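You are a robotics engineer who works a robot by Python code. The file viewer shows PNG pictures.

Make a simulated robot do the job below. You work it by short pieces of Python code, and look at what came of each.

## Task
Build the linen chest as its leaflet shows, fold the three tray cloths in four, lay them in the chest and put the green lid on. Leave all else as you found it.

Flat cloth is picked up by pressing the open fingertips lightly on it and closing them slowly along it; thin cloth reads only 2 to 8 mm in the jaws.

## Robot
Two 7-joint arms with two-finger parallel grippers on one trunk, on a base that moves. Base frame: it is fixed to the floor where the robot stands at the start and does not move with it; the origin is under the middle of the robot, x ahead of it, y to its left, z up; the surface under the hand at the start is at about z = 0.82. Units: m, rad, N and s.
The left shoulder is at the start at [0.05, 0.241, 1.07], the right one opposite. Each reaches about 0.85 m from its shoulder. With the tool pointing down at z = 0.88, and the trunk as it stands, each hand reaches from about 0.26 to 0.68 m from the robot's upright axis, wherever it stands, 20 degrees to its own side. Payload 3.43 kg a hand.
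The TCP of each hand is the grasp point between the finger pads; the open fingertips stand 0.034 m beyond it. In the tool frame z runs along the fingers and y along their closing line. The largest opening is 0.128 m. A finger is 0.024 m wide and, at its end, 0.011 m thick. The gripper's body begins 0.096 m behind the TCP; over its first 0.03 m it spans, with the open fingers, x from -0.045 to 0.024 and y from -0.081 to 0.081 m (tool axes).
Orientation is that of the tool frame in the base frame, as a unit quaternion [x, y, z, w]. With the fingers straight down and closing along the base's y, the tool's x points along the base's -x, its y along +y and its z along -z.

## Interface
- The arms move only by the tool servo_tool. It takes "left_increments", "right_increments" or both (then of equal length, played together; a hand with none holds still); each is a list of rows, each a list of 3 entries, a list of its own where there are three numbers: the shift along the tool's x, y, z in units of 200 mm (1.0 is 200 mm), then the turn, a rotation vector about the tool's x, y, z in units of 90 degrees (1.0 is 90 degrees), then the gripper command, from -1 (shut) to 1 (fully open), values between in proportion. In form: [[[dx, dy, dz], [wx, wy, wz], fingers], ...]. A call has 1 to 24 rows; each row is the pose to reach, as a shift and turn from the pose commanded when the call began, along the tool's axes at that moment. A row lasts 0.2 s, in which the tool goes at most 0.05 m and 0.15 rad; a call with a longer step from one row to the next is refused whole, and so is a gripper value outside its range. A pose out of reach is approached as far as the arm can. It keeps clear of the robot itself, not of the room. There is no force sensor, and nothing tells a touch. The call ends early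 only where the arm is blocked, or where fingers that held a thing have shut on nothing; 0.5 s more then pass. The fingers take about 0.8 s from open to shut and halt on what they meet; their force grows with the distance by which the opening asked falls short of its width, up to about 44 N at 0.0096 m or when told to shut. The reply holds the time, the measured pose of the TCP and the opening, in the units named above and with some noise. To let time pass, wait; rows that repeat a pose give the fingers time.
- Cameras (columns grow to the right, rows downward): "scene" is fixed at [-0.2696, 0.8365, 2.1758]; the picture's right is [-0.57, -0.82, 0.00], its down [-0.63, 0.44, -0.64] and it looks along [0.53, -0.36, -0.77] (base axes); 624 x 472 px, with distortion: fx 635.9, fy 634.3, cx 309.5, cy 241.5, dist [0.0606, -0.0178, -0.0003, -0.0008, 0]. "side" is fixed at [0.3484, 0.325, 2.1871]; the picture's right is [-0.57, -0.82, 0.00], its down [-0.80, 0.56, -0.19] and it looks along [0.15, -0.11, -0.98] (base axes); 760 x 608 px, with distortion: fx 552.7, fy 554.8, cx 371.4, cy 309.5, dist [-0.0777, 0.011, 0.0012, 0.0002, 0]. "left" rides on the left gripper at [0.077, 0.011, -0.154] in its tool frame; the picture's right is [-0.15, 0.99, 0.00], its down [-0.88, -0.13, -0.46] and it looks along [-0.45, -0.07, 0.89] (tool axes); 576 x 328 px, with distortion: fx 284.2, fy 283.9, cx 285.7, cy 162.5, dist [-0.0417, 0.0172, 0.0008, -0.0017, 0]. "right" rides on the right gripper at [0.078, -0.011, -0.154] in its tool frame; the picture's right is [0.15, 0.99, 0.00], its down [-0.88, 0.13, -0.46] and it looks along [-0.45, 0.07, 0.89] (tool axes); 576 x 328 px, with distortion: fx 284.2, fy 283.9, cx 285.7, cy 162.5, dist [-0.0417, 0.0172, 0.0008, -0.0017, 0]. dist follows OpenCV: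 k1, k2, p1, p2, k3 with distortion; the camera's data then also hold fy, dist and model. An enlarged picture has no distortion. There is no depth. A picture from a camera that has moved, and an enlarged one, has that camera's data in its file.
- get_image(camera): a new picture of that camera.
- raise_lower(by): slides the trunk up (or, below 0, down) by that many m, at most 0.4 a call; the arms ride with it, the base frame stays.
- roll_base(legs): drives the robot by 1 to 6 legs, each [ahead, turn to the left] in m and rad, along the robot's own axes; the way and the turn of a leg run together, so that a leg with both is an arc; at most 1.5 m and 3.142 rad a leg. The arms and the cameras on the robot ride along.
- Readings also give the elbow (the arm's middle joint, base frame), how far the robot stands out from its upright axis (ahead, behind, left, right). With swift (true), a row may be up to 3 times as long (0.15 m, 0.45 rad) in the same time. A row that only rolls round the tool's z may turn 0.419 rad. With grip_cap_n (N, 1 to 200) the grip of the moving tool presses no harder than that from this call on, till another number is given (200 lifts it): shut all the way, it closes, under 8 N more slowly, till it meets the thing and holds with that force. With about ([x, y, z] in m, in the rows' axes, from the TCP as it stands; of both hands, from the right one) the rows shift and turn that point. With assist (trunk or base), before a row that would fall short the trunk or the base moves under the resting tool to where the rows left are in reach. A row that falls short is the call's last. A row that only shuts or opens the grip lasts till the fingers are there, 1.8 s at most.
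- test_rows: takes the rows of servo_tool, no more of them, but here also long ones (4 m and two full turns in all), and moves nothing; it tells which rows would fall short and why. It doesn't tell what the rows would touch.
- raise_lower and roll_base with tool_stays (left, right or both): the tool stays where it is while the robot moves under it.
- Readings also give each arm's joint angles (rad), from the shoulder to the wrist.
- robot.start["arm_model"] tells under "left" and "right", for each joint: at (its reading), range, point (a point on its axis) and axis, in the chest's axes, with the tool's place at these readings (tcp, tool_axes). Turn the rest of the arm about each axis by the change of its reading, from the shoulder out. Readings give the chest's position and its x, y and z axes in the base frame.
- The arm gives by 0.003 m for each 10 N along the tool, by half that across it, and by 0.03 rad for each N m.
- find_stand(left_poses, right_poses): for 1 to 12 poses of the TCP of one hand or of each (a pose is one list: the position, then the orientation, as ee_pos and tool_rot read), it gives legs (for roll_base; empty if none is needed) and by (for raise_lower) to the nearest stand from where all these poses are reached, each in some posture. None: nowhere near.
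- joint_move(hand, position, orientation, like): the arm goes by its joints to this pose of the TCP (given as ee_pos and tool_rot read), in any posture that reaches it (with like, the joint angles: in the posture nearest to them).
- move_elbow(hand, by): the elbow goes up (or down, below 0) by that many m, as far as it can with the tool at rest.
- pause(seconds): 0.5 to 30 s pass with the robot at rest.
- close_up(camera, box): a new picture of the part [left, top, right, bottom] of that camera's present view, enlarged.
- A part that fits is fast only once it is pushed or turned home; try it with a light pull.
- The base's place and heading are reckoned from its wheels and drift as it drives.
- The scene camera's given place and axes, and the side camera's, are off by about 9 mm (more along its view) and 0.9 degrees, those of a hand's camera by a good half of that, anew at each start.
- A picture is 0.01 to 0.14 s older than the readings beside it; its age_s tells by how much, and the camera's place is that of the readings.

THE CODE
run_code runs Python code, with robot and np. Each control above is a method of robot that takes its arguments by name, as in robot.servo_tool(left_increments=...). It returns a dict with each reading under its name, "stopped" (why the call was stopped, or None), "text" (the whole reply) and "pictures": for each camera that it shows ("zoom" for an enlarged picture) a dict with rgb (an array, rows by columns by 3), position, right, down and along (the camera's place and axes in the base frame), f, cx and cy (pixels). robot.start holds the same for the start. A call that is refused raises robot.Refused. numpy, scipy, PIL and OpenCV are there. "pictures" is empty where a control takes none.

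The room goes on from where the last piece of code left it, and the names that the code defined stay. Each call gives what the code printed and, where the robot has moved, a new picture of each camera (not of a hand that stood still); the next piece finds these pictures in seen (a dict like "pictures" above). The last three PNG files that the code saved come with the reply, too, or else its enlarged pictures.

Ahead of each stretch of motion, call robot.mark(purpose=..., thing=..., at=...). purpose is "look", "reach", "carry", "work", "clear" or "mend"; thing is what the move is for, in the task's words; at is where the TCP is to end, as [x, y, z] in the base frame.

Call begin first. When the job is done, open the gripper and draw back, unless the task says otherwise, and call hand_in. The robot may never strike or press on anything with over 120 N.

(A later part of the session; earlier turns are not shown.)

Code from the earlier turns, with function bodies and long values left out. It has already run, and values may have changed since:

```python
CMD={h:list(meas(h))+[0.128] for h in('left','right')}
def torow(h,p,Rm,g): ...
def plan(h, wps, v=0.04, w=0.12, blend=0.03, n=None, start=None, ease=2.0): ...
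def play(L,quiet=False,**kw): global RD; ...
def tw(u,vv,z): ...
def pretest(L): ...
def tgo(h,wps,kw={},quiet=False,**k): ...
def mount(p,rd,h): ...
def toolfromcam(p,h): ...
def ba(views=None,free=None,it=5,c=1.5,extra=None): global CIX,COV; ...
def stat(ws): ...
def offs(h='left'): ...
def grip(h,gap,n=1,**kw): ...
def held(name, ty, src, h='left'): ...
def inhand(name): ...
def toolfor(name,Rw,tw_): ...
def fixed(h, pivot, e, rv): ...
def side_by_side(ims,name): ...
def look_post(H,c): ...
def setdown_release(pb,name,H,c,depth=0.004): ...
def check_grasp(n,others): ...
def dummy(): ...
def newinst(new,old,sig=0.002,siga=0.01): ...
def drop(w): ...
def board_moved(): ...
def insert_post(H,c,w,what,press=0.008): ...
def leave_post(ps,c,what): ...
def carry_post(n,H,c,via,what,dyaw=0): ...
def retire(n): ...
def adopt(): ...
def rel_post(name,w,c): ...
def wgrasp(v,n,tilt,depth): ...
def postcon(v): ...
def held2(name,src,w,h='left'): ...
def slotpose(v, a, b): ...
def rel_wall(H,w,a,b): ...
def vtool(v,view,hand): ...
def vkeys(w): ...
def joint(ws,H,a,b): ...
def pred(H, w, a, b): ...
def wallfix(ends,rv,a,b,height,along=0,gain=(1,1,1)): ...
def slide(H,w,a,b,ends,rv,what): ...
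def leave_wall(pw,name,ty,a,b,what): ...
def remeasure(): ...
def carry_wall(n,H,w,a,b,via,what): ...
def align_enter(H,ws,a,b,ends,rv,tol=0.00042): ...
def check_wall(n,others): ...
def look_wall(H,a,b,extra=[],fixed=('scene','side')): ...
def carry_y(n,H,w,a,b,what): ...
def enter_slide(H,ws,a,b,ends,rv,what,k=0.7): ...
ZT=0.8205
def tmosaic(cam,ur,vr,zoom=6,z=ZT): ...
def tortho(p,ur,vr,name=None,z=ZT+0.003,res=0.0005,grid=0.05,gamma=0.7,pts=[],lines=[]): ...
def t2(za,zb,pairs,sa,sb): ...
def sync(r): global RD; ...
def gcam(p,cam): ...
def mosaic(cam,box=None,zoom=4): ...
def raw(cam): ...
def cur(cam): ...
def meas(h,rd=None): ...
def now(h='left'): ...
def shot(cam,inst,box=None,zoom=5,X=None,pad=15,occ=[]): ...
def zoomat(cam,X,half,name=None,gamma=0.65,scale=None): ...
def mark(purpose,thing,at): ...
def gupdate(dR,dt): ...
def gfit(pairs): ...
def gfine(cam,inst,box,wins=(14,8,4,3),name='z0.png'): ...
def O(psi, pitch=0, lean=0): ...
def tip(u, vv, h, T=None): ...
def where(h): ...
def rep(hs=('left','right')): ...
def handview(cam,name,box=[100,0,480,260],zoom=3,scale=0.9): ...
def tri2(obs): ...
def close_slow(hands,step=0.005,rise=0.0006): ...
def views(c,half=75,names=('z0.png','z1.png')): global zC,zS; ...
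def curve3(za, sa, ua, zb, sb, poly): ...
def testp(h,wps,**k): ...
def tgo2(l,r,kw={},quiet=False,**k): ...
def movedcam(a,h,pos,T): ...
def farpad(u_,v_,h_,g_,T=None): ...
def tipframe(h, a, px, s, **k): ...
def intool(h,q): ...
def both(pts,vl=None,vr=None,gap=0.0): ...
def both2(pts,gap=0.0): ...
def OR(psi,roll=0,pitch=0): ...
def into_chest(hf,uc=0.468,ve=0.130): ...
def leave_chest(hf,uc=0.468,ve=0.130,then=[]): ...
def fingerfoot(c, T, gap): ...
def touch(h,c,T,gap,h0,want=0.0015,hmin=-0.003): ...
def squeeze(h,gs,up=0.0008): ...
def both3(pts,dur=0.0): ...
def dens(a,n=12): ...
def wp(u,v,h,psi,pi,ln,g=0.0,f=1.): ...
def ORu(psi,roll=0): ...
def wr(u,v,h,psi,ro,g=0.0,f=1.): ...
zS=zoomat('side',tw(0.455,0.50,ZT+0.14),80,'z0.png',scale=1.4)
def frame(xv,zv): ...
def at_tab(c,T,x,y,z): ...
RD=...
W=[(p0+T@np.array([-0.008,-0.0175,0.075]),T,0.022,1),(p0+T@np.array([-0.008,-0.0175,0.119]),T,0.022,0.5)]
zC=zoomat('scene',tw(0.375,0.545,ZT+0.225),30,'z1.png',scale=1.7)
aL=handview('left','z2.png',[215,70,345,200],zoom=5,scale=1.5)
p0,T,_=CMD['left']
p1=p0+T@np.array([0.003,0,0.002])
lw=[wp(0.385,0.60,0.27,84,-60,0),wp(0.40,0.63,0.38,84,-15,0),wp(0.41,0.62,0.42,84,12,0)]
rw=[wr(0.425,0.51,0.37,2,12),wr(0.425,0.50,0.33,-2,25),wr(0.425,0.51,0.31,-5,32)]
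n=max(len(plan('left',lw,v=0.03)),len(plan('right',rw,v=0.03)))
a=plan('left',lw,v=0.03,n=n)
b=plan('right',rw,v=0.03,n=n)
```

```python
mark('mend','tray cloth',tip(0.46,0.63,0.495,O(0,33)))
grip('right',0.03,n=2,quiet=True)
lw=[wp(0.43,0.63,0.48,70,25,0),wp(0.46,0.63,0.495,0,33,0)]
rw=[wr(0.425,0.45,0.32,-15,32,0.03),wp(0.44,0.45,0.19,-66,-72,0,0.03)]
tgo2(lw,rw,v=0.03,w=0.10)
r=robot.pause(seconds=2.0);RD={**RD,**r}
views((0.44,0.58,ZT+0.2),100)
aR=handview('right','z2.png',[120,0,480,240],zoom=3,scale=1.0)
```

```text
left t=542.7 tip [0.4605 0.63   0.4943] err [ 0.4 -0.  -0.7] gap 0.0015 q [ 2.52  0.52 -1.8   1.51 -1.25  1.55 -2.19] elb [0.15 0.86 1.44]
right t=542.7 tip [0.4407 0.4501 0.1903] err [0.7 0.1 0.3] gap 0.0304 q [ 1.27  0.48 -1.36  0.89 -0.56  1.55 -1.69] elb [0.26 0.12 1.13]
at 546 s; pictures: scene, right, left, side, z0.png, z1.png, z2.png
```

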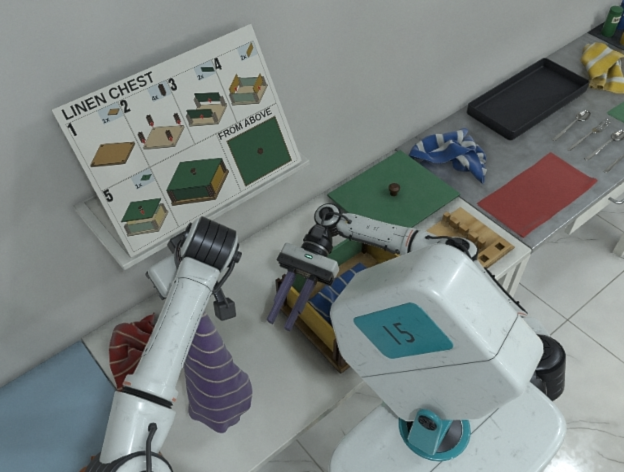

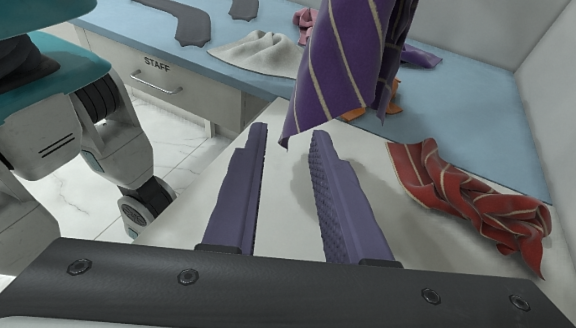

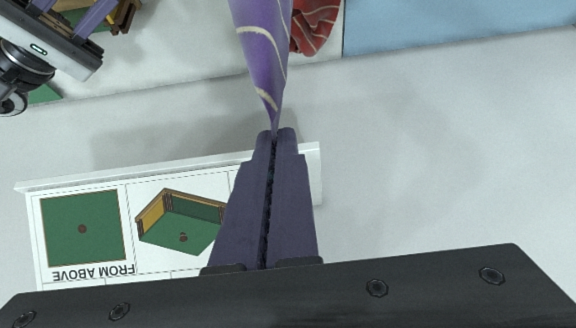

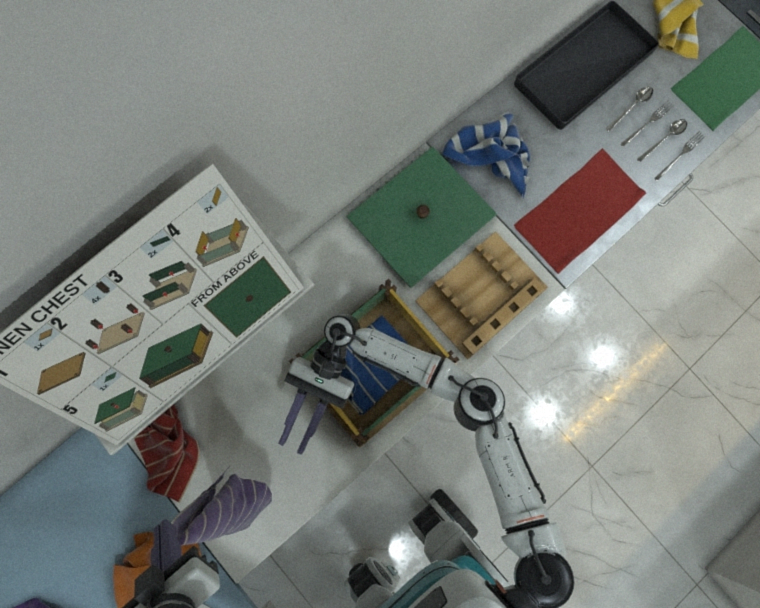

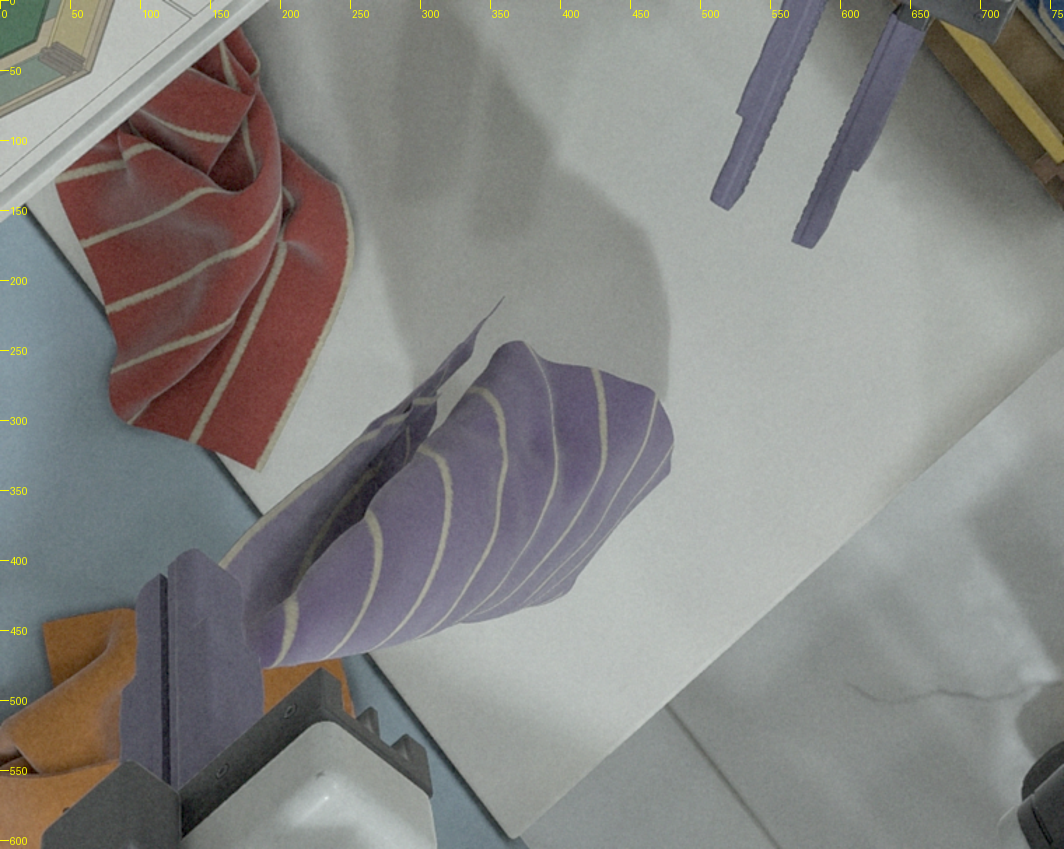

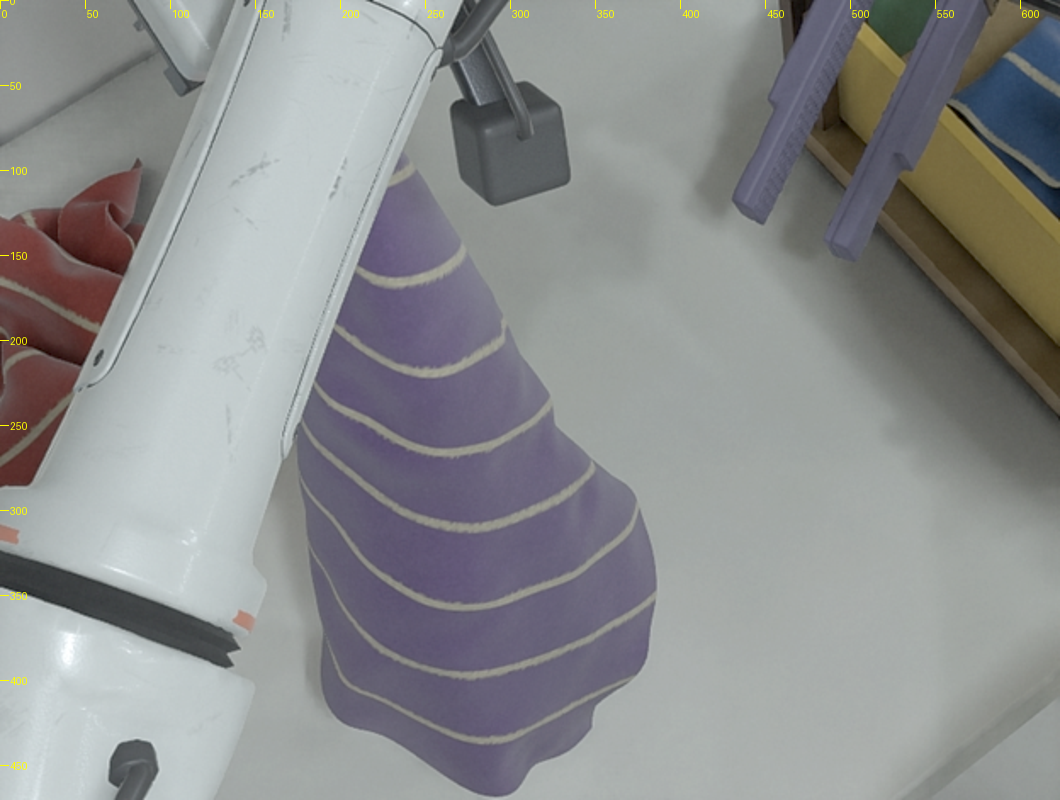

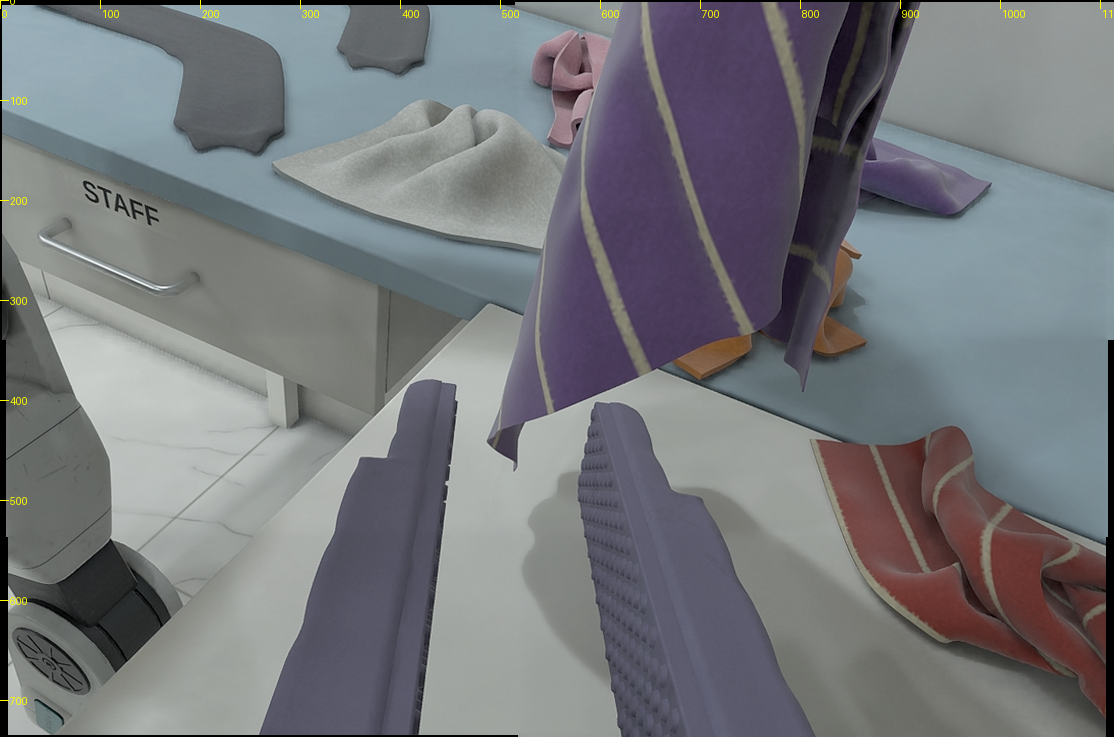

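```python
q,e=tri2([(aR,(803,391),1.0),(zS,(503,297),1.4)]);print(q,e,intool('right',q),np.linalg.norm(q-where('left')))
aR=handview('right','z2.png',[350,10,440,140],zoom=6,scale=1.3)
zS=zoomat('side',tw(q[0],q[1]+0.02,ZT+q[2]+0.04),40,'z0.png',scale=1.4)
```

```text
[0.4989 0.5744 0.1492] [0.002, 0.002] [-0.0115  0.1036  0.098 ] 0.3514911823311612
at 546 s; pictures: z2.png, z0.png
```

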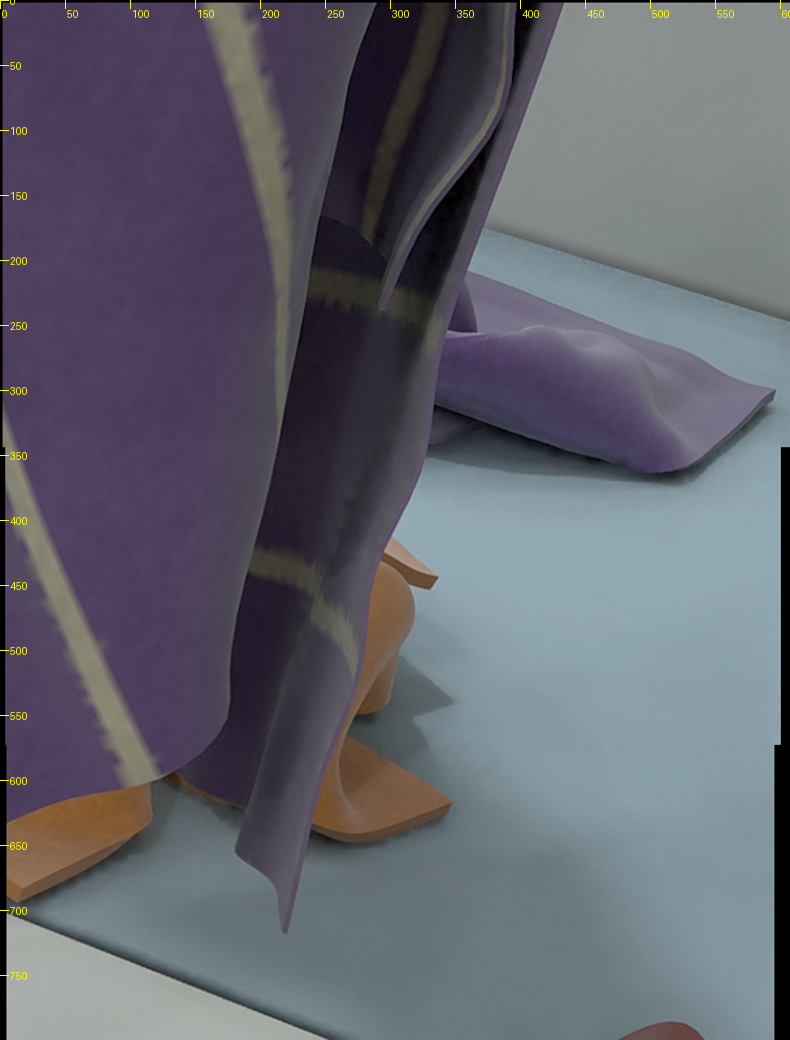

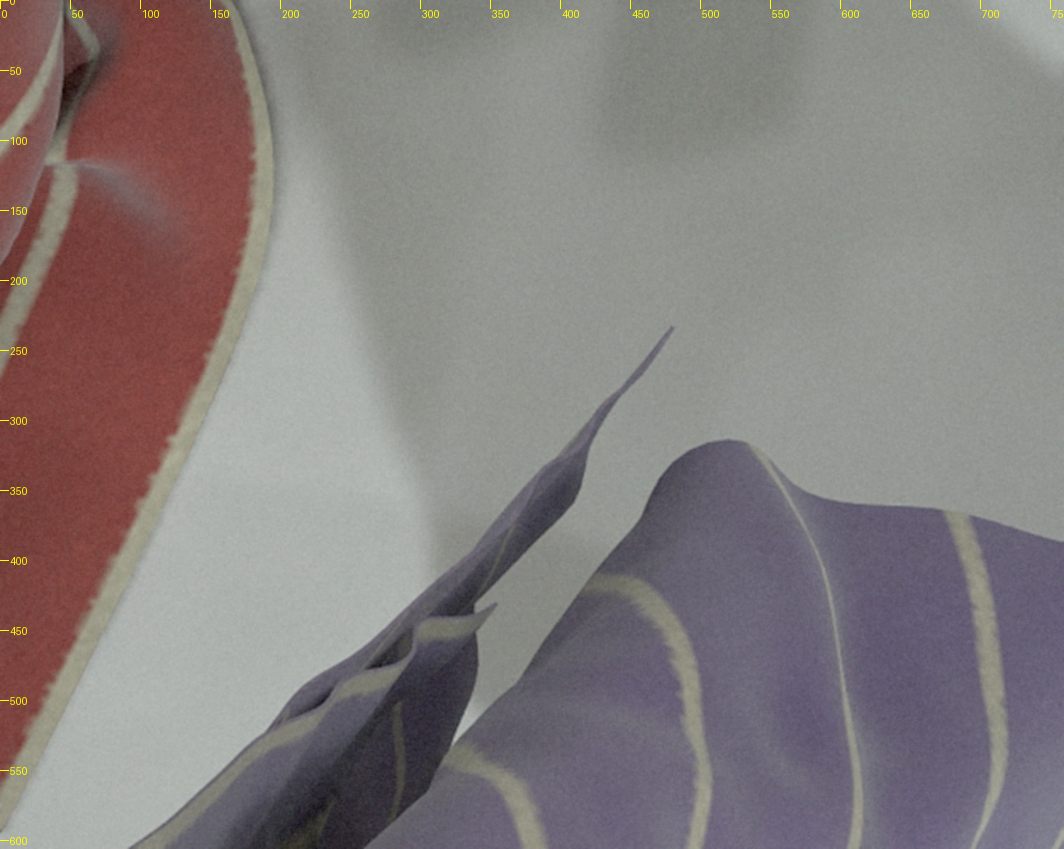

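```python
q,e=tri2([(aR,(286,932),1.3),(zS,(673,327),1.4)]);print(q,e)
cP=tw(q[0],q[1],q[2]+ZT)
Tr=O(-72,-76,0)
W=[(at_tab(cP,Tr,0.012,0.0,-0.04),Tr,0.026)]
L_={'right':plan('right',W+[(at_tab(cP,Tr,0.012,0.0,0.03),Tr,0.026)],v=0.03)}
if pretest(L_):
    mark('reach','tray cloth',W[-1][0])
    tgo('right',W,v=0.03)
    aR=handview('right','z2.png',[220,30,380,190],zoom=4,scale=1.5)
    zS=zoomat('side',tw(q[0],q[1],ZT+q[2]+0.02),40,'z0.png',scale=1.4)
    zC=zoomat('scene',tw(q[0],q[1],ZT+q[2]+0.02),35,'z1.png',scale=1.7)
```

```text
[0.5005 0.5795 0.146 ] [0.0006, 0.0006]
PRETEST right hand would fall short: row 5, 6, 7, 8 (row 5: joint 4 at its end (1 is at the shoulder); short by 0.027 m and 0.017 rad; the last pose is in reach with the trunk moved by -0.05 m; with assist the robot looks for a place from which the rows are in reach)
at 546 s; pictures: scene, side
```

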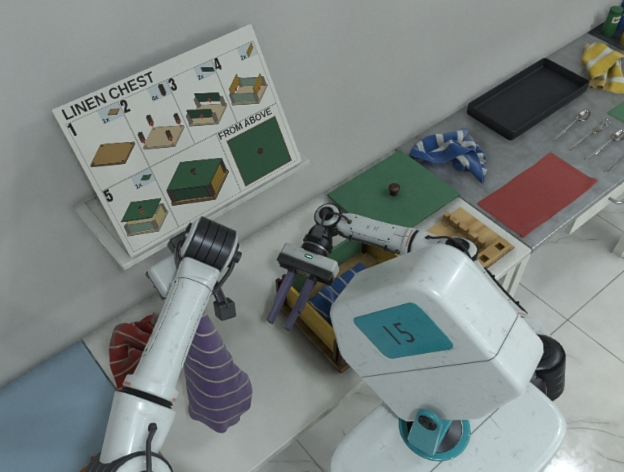

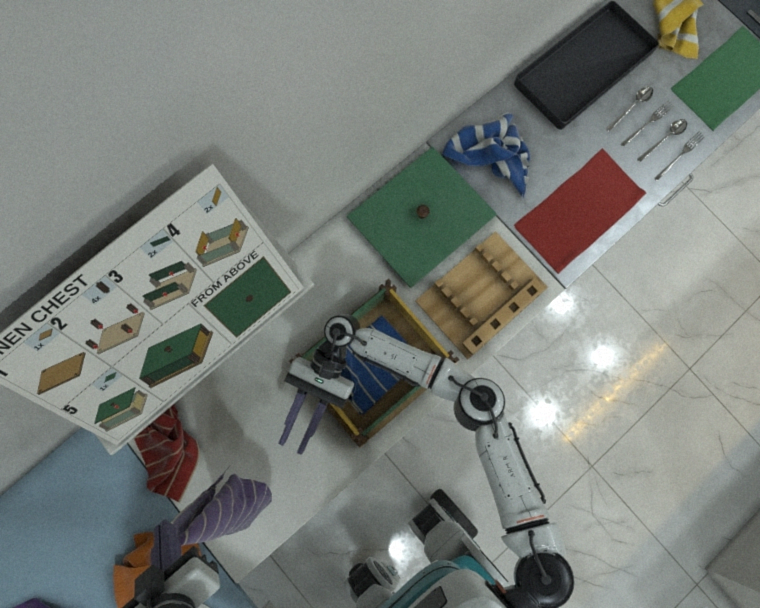

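```python
cP=tw(q[0]-0.06,q[1],q[2]+ZT)
lw=[wp(0.40,0.63,0.495,0,33,0)]
rw=[(at_tab(cP,Tr,0.012,0.0,-0.045),Tr,0.026)]
mark('reach','tray cloth',rw[-1][0])
tgo2(lw,rw,v=0.008)
r=robot.pause(seconds=1.5);RD={**RD,**r}
aR=handview('right','z2.png',[220,30,380,190],zoom=4,scale=1.5)
zS=zoomat('side',cP+[0,0,0.02],40,'z0.png',scale=1.4)
zC=zoomat('scene',cP+[0,0,0.02],35,'z1.png',scale=1.7)
```

```text
left t=549.0 tip [0.4003 0.6305 0.4944] err [ 0.3  0.5 -0.6] gap 0.0015 q [ 2.6   0.6  -1.75  1.7  -1.2   1.6  -2.07] elb [0.13 0.88 1.44]
right t=549.0 tip [0.454  0.5414 0.1686] err [1.  0.8 0.2] gap 0.0274 q [ 1.19  0.34 -1.34  0.88 -0.56  1.33 -1.67] elb [0.27 0.16 1.11]
at 552 s; pictures: scene, right, left, side, z2.png, z0.png, z1.png
```

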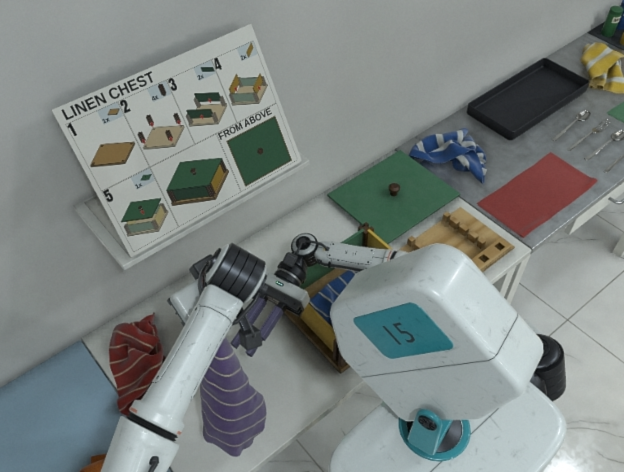

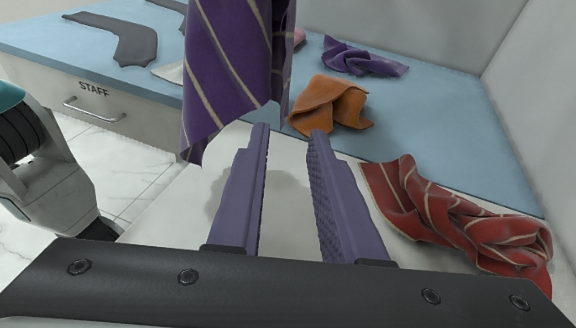

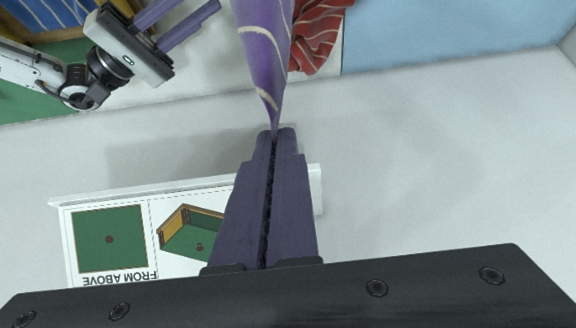

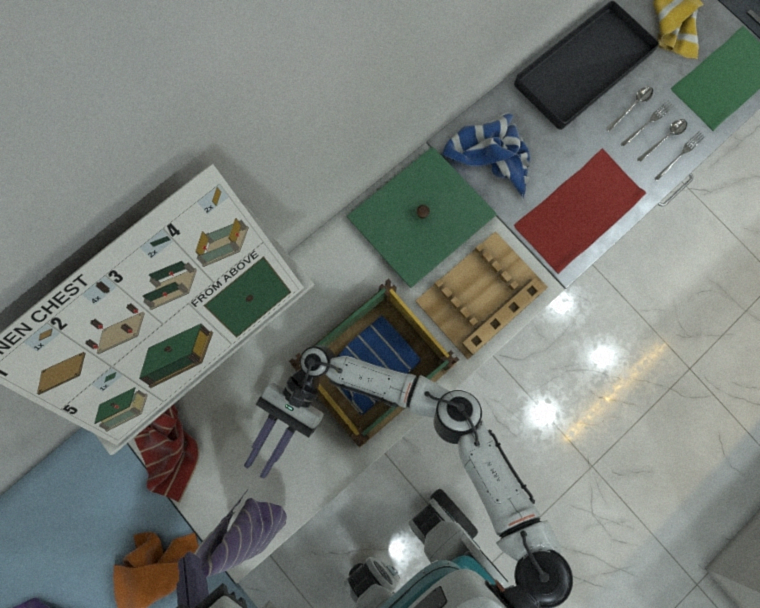

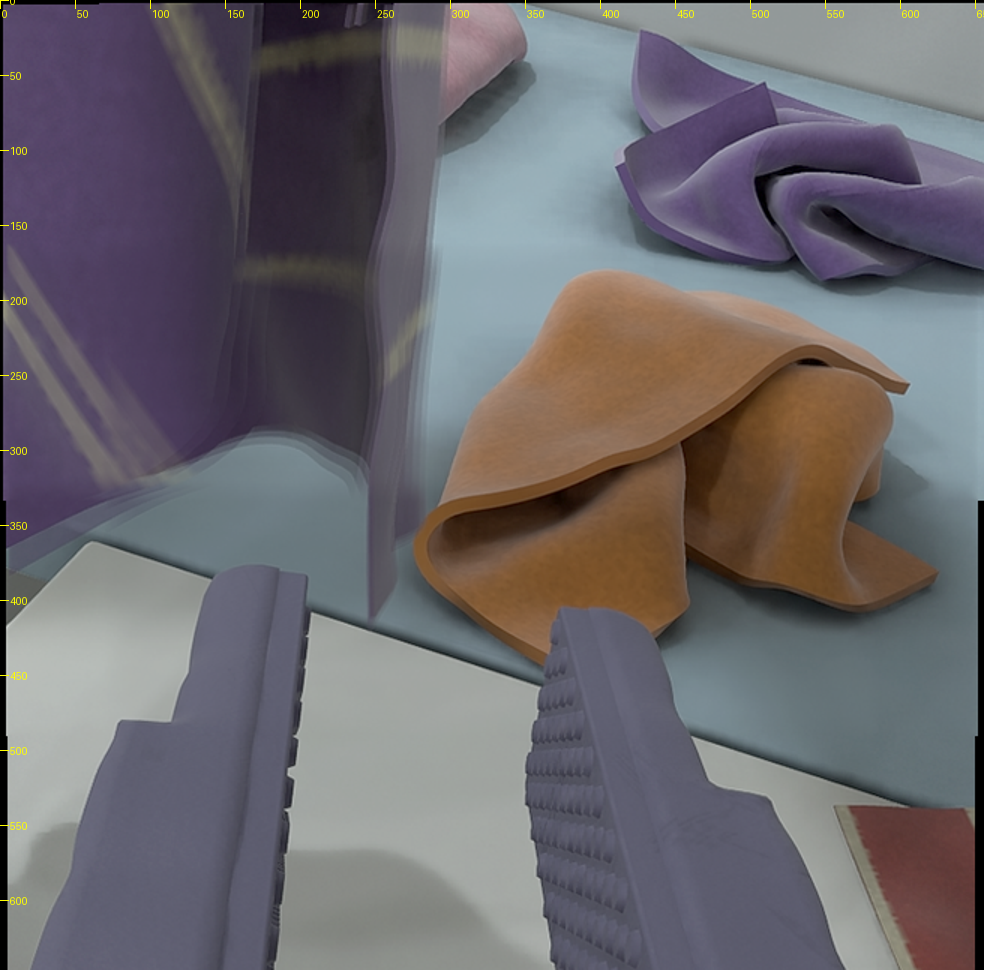

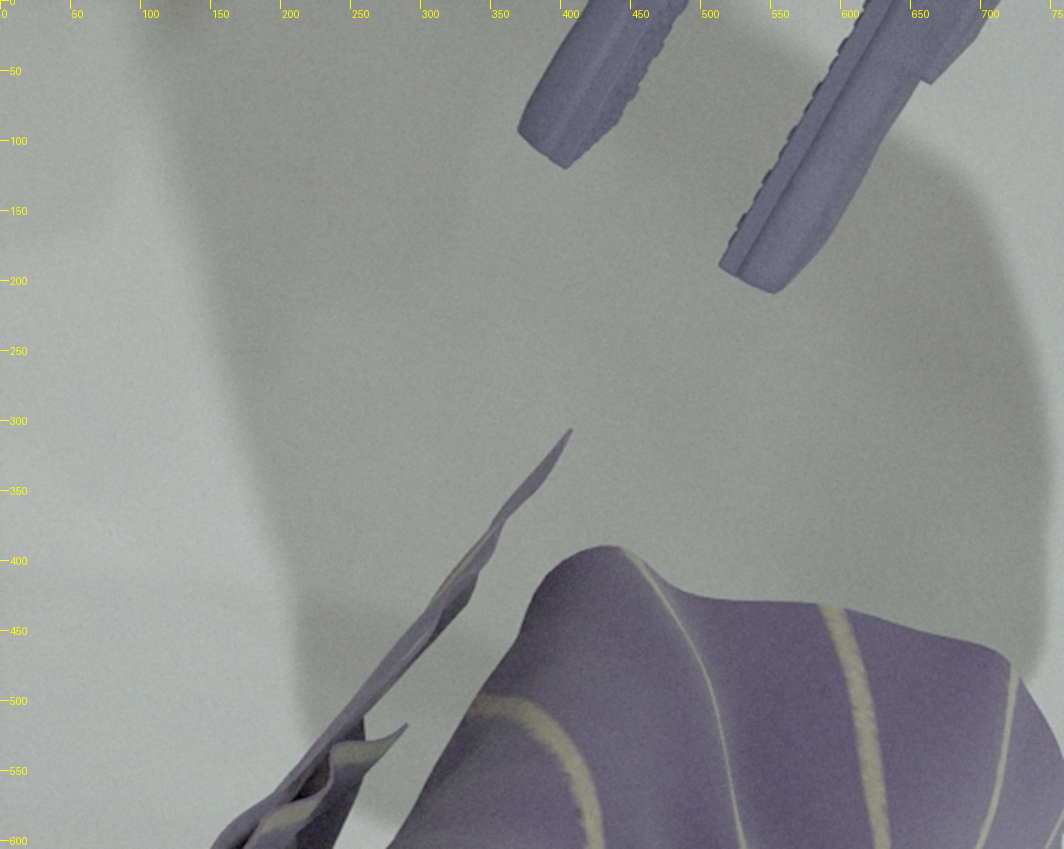

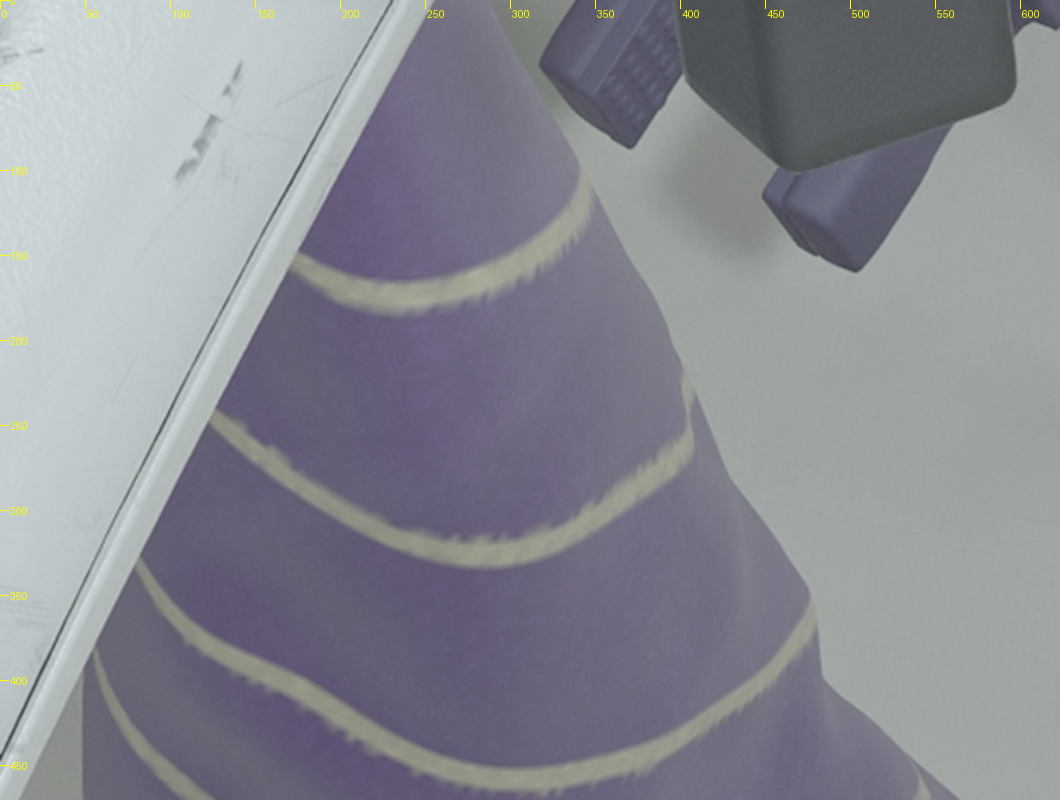

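```python
r=robot.pause(seconds=3.0);RD={**RD,**r}
aR=zoomat('right',cP+[0,0,0.015],70,'z2.png',scale=2.0)
zS=zoomat('side',cP+[0,0,0.02],40,'z0.png',scale=1.4)
```

```text
at 555 s; pictures: scene, side, z2.png, z0.png
```

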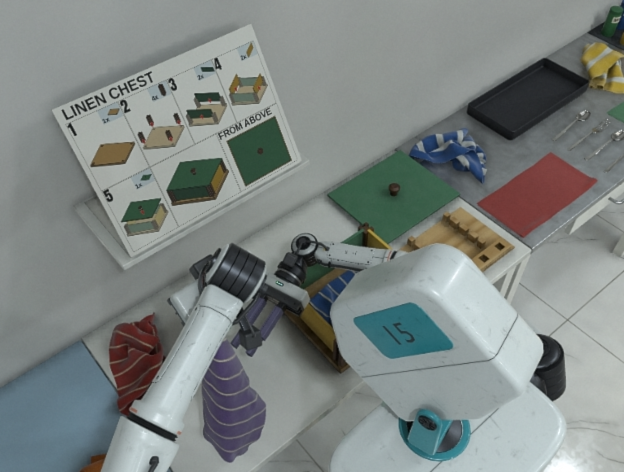

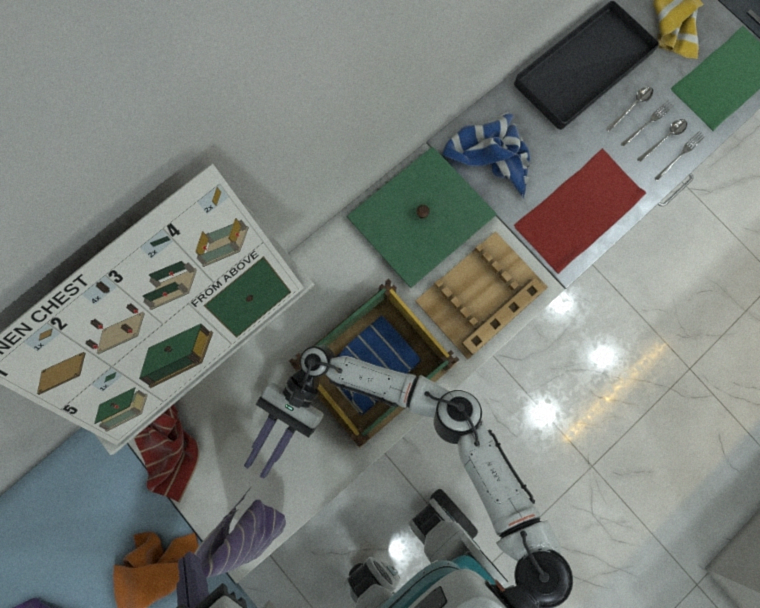

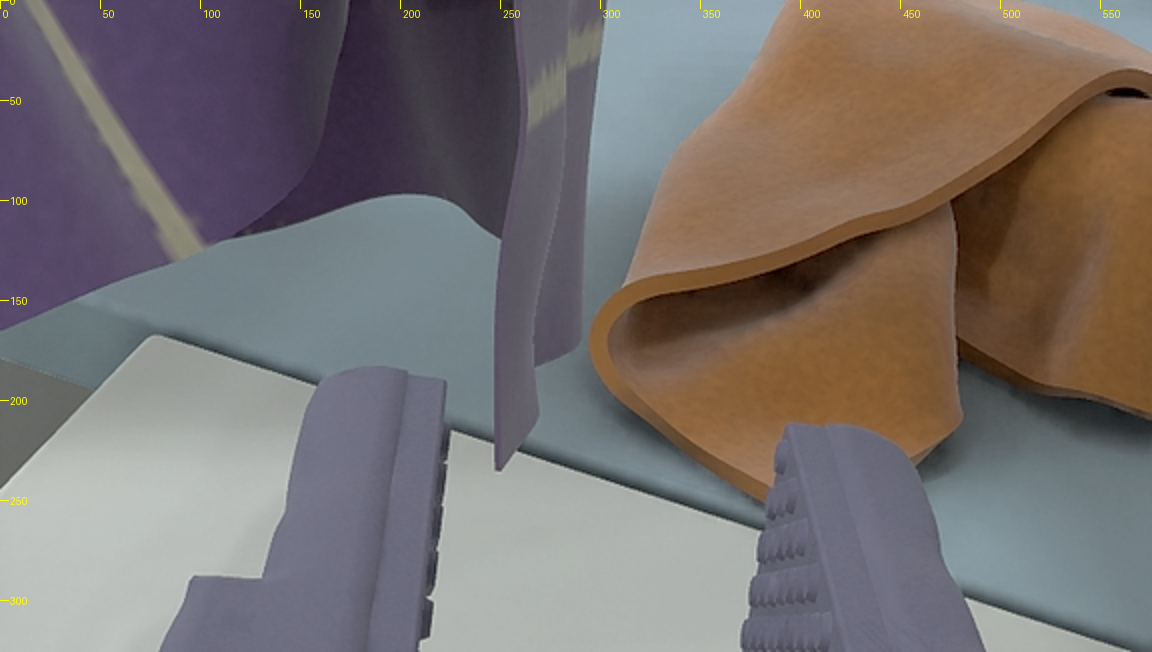

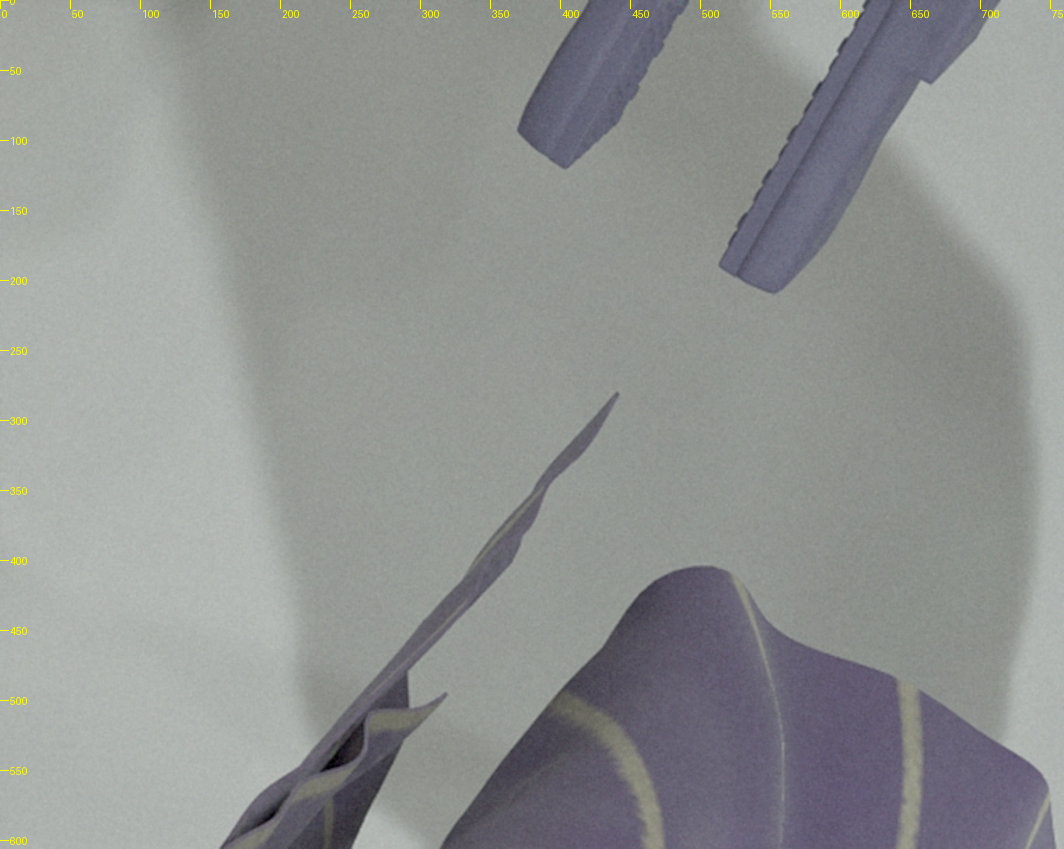

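```python
q,e=tri2([(aR,(499,470),2.0),(zS,(618,393),1.4)]);t=intool('right',q);print(q,e,t)
q9,e,pp=curve3(aR,2.0,(527,112),zS,1.4,[(618,393),(590,430),(545,485),(470,565)]);print(q9,e,intool('right',q9))
p0,T,_=CMD['right'];p0=p0.copy()
W=[(p0+T@np.array([t[0]+0.008,t[1]+0.003,t[2]-0.012]),T,0.026,1),(p0+T@np.array([t[0]+0.008,t[1]+0.003,t[2]+0.022]),T,0.026,0.6)]
mark('reach','tray cloth',W[-1][0])
tgo('right',W,v=0.025,blend=0.008)
aR=zoomat('right',cP+[0,0,0.015],80,'z2.png',scale=2.0)
zS=zoomat('side',cP+[0,0,0.02],40,'z0.png',scale=1.4)
```

```text
[0.4365 0.5714 0.1468] [0.0005, 0.0005] [-0.0128 -0.0075  0.0386]
[0.4309 0.5843 0.1804] 0.0 [ 0.0232 -0.0087  0.0438]
right t=556.5 tip [0.4313 0.5947 0.1492] err [0.4 0.7 0.2] gap 0.0274 q [ 1.16  0.28 -1.39  0.95 -0.56  1.19 -1.67] elb [0.27 0.18 1.1 ]
at 557 s; pictures: scene, right, side, z2.png, z0.png
```

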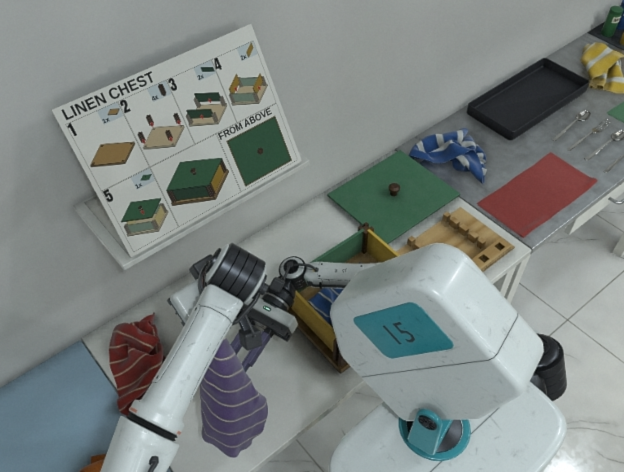

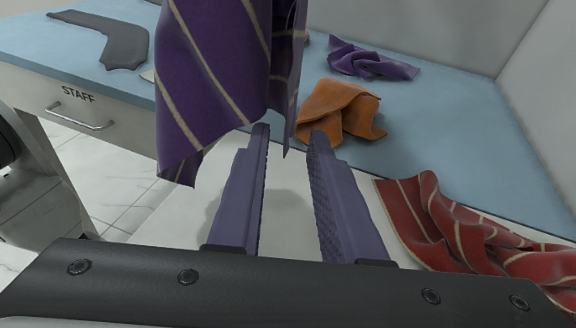

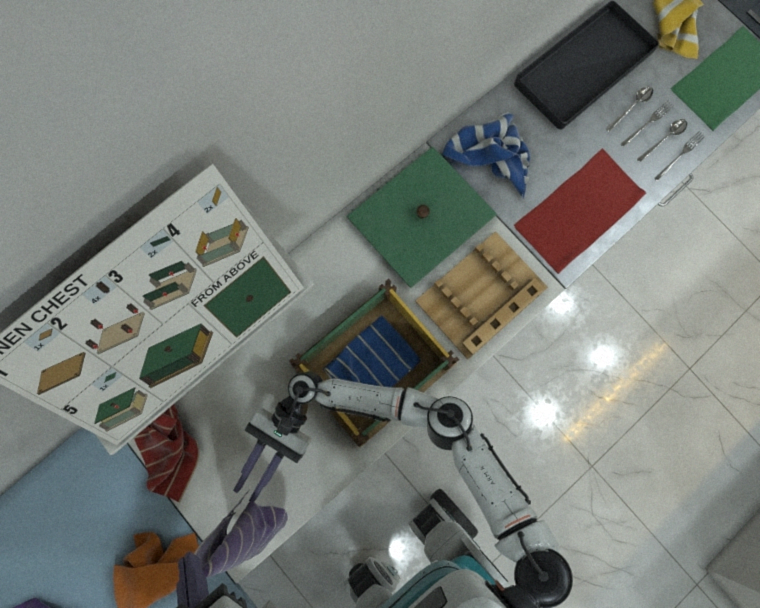

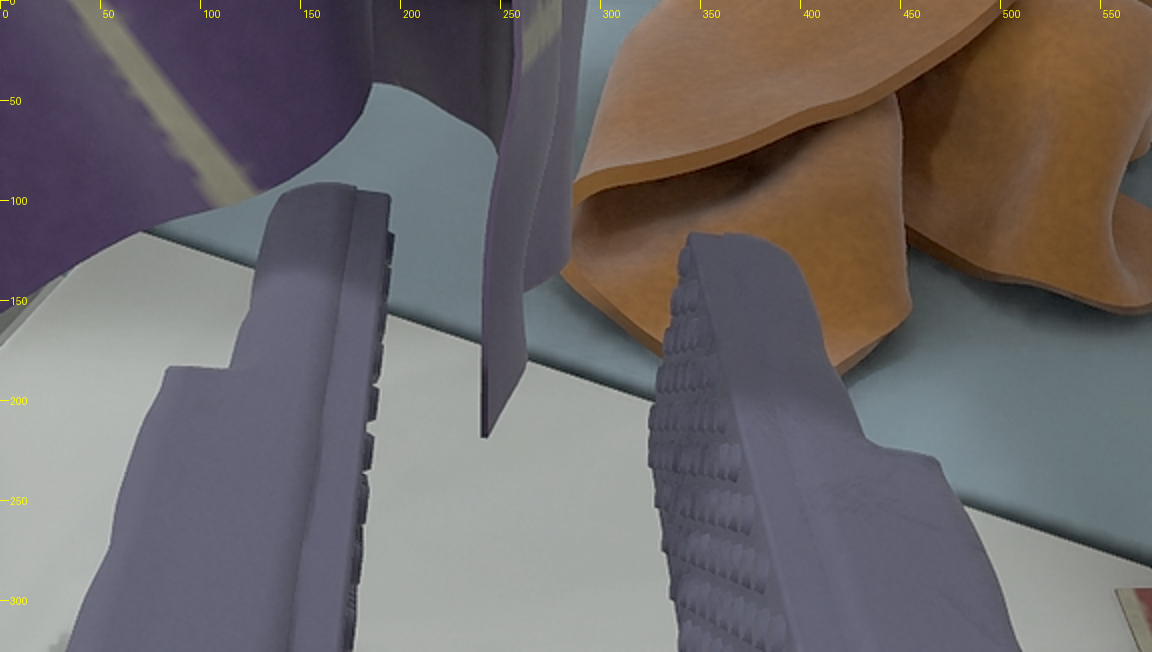

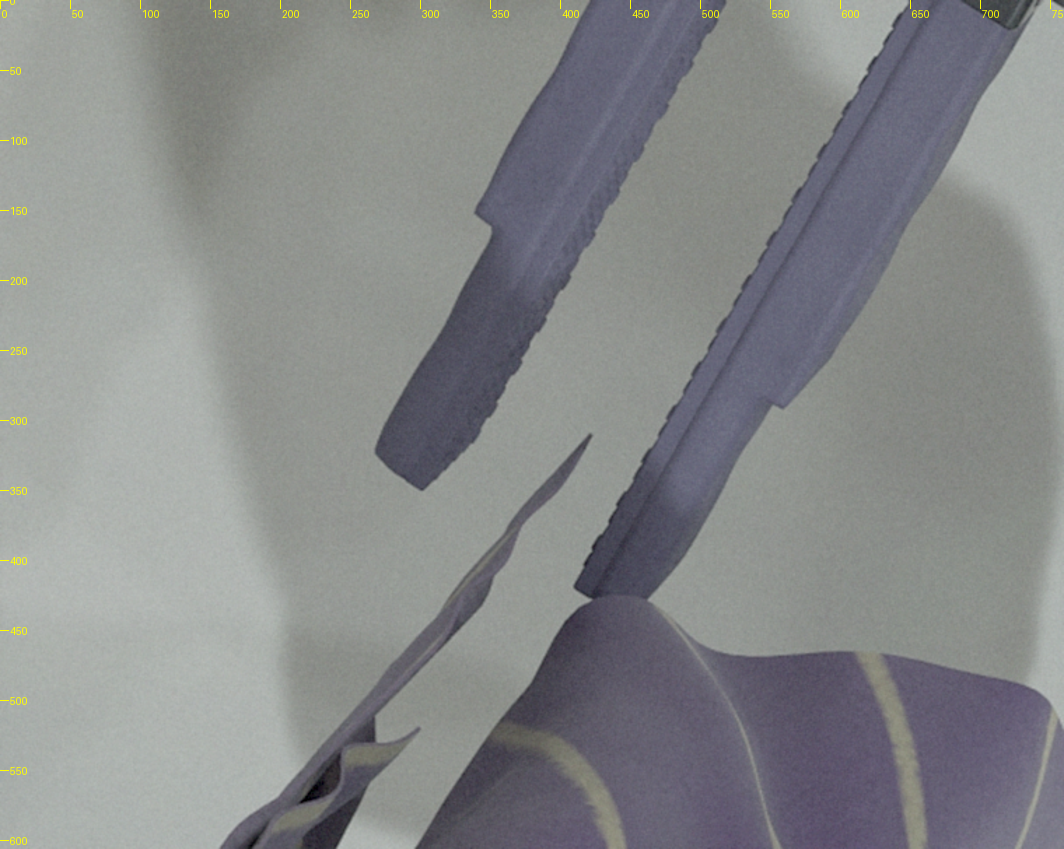

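```python
aL=handview('left','z2.png',[200,0,350,150],zoom=5,scale=1.2)
def test_path(h,wps,**k):
    x=plan(h,wps,**k)
    r=robot.test_rows(**{h+'_increments':[torow(h,*q) for q in [x[int(i)] for i in np.linspace(0,len(x)-1,min(24,len(x)))]]});print(len(x),r['text']);return x
lw=[wp(0.42,0.63,0.495,ps,pi,0) for ps,pi in [(60,28),(120,22),(180,22),(240,26),(295,33)]]
x=test_path('left',lw,w=0.12)
print(RD['left_joint angles'])
```

```text
45 left hand would fall short: row 9, 10, 11, 12, 13, 14, 15, 16, 17, 18, 19, 20, 21, 22, 23, 24 (row 9: joint 3, 6 at its end (1 is at the shoulder); short by 0.005 m and 0.244 rad; another posture of the arm reaches the last pose; with assist the robot looks for a place from which the rows are in reach)
[2.595, 0.6, -1.749, 1.707, -1.196, 1.6, -2.066]
at 557 s; pictures: scene, side, z2.png
```

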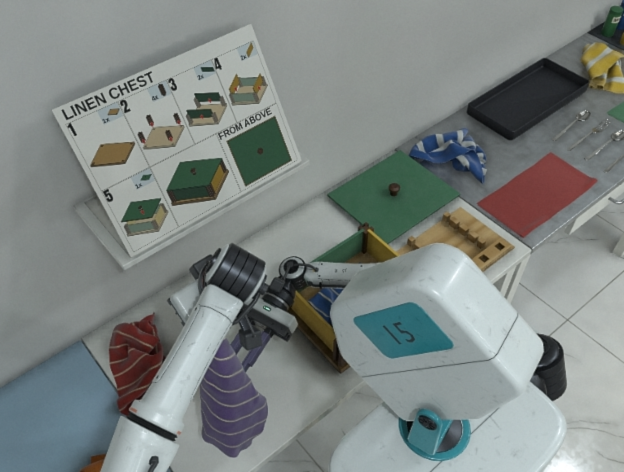

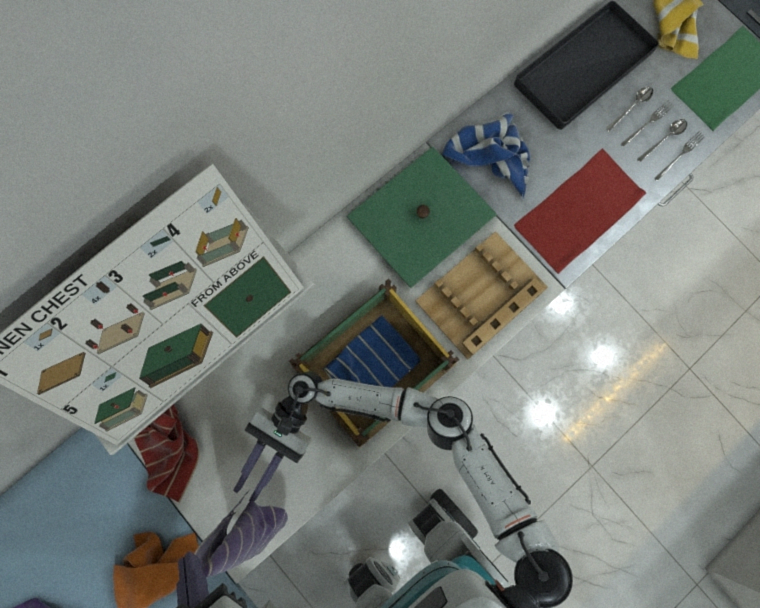

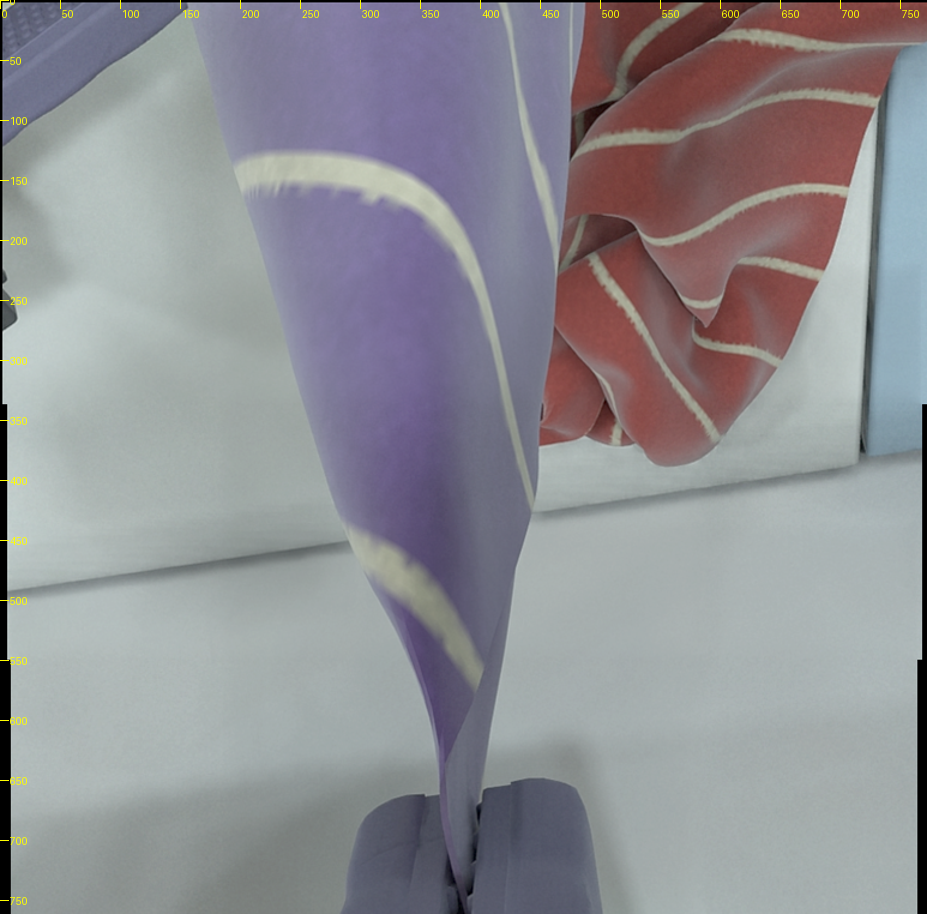

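```python
for hh,ln in [(0.47,10),(0.46,14)]:
    lw=[wp(0.40,0.63,0.48,50,18,ln*0.7)]+[wp(0.40,0.63,hh,ps,pi,ln) for ps,pi in [(110,10),(180,8),(240,10)]]+[wp(0.44,0.63,0.48,285,22,ln*0.6)]
    x=test_path('left',lw,w=0.12)
```

```text
44 left hand would fall short: row 16, 17, 18, 19, 20, 21, 22, 23, 24 (row 16: joint 6, 7 at its end (1 is at the shoulder); short by 0.001 m and 2.007 rad; another posture of the arm reaches the last pose; with assist the robot looks for a place from which the rows are in reach)
44 left hand would fall short: row 16, 17, 18, 19, 20, 21, 22, 23, 24 (row 16: joint 7 at its end (1 is at the shoulder); short by 0.0 m and 1.99 rad; another posture of the arm reaches the last pose; with assist the robot looks for a place from which the rows are in reach)
at 557 s; pictures: scene, side
```

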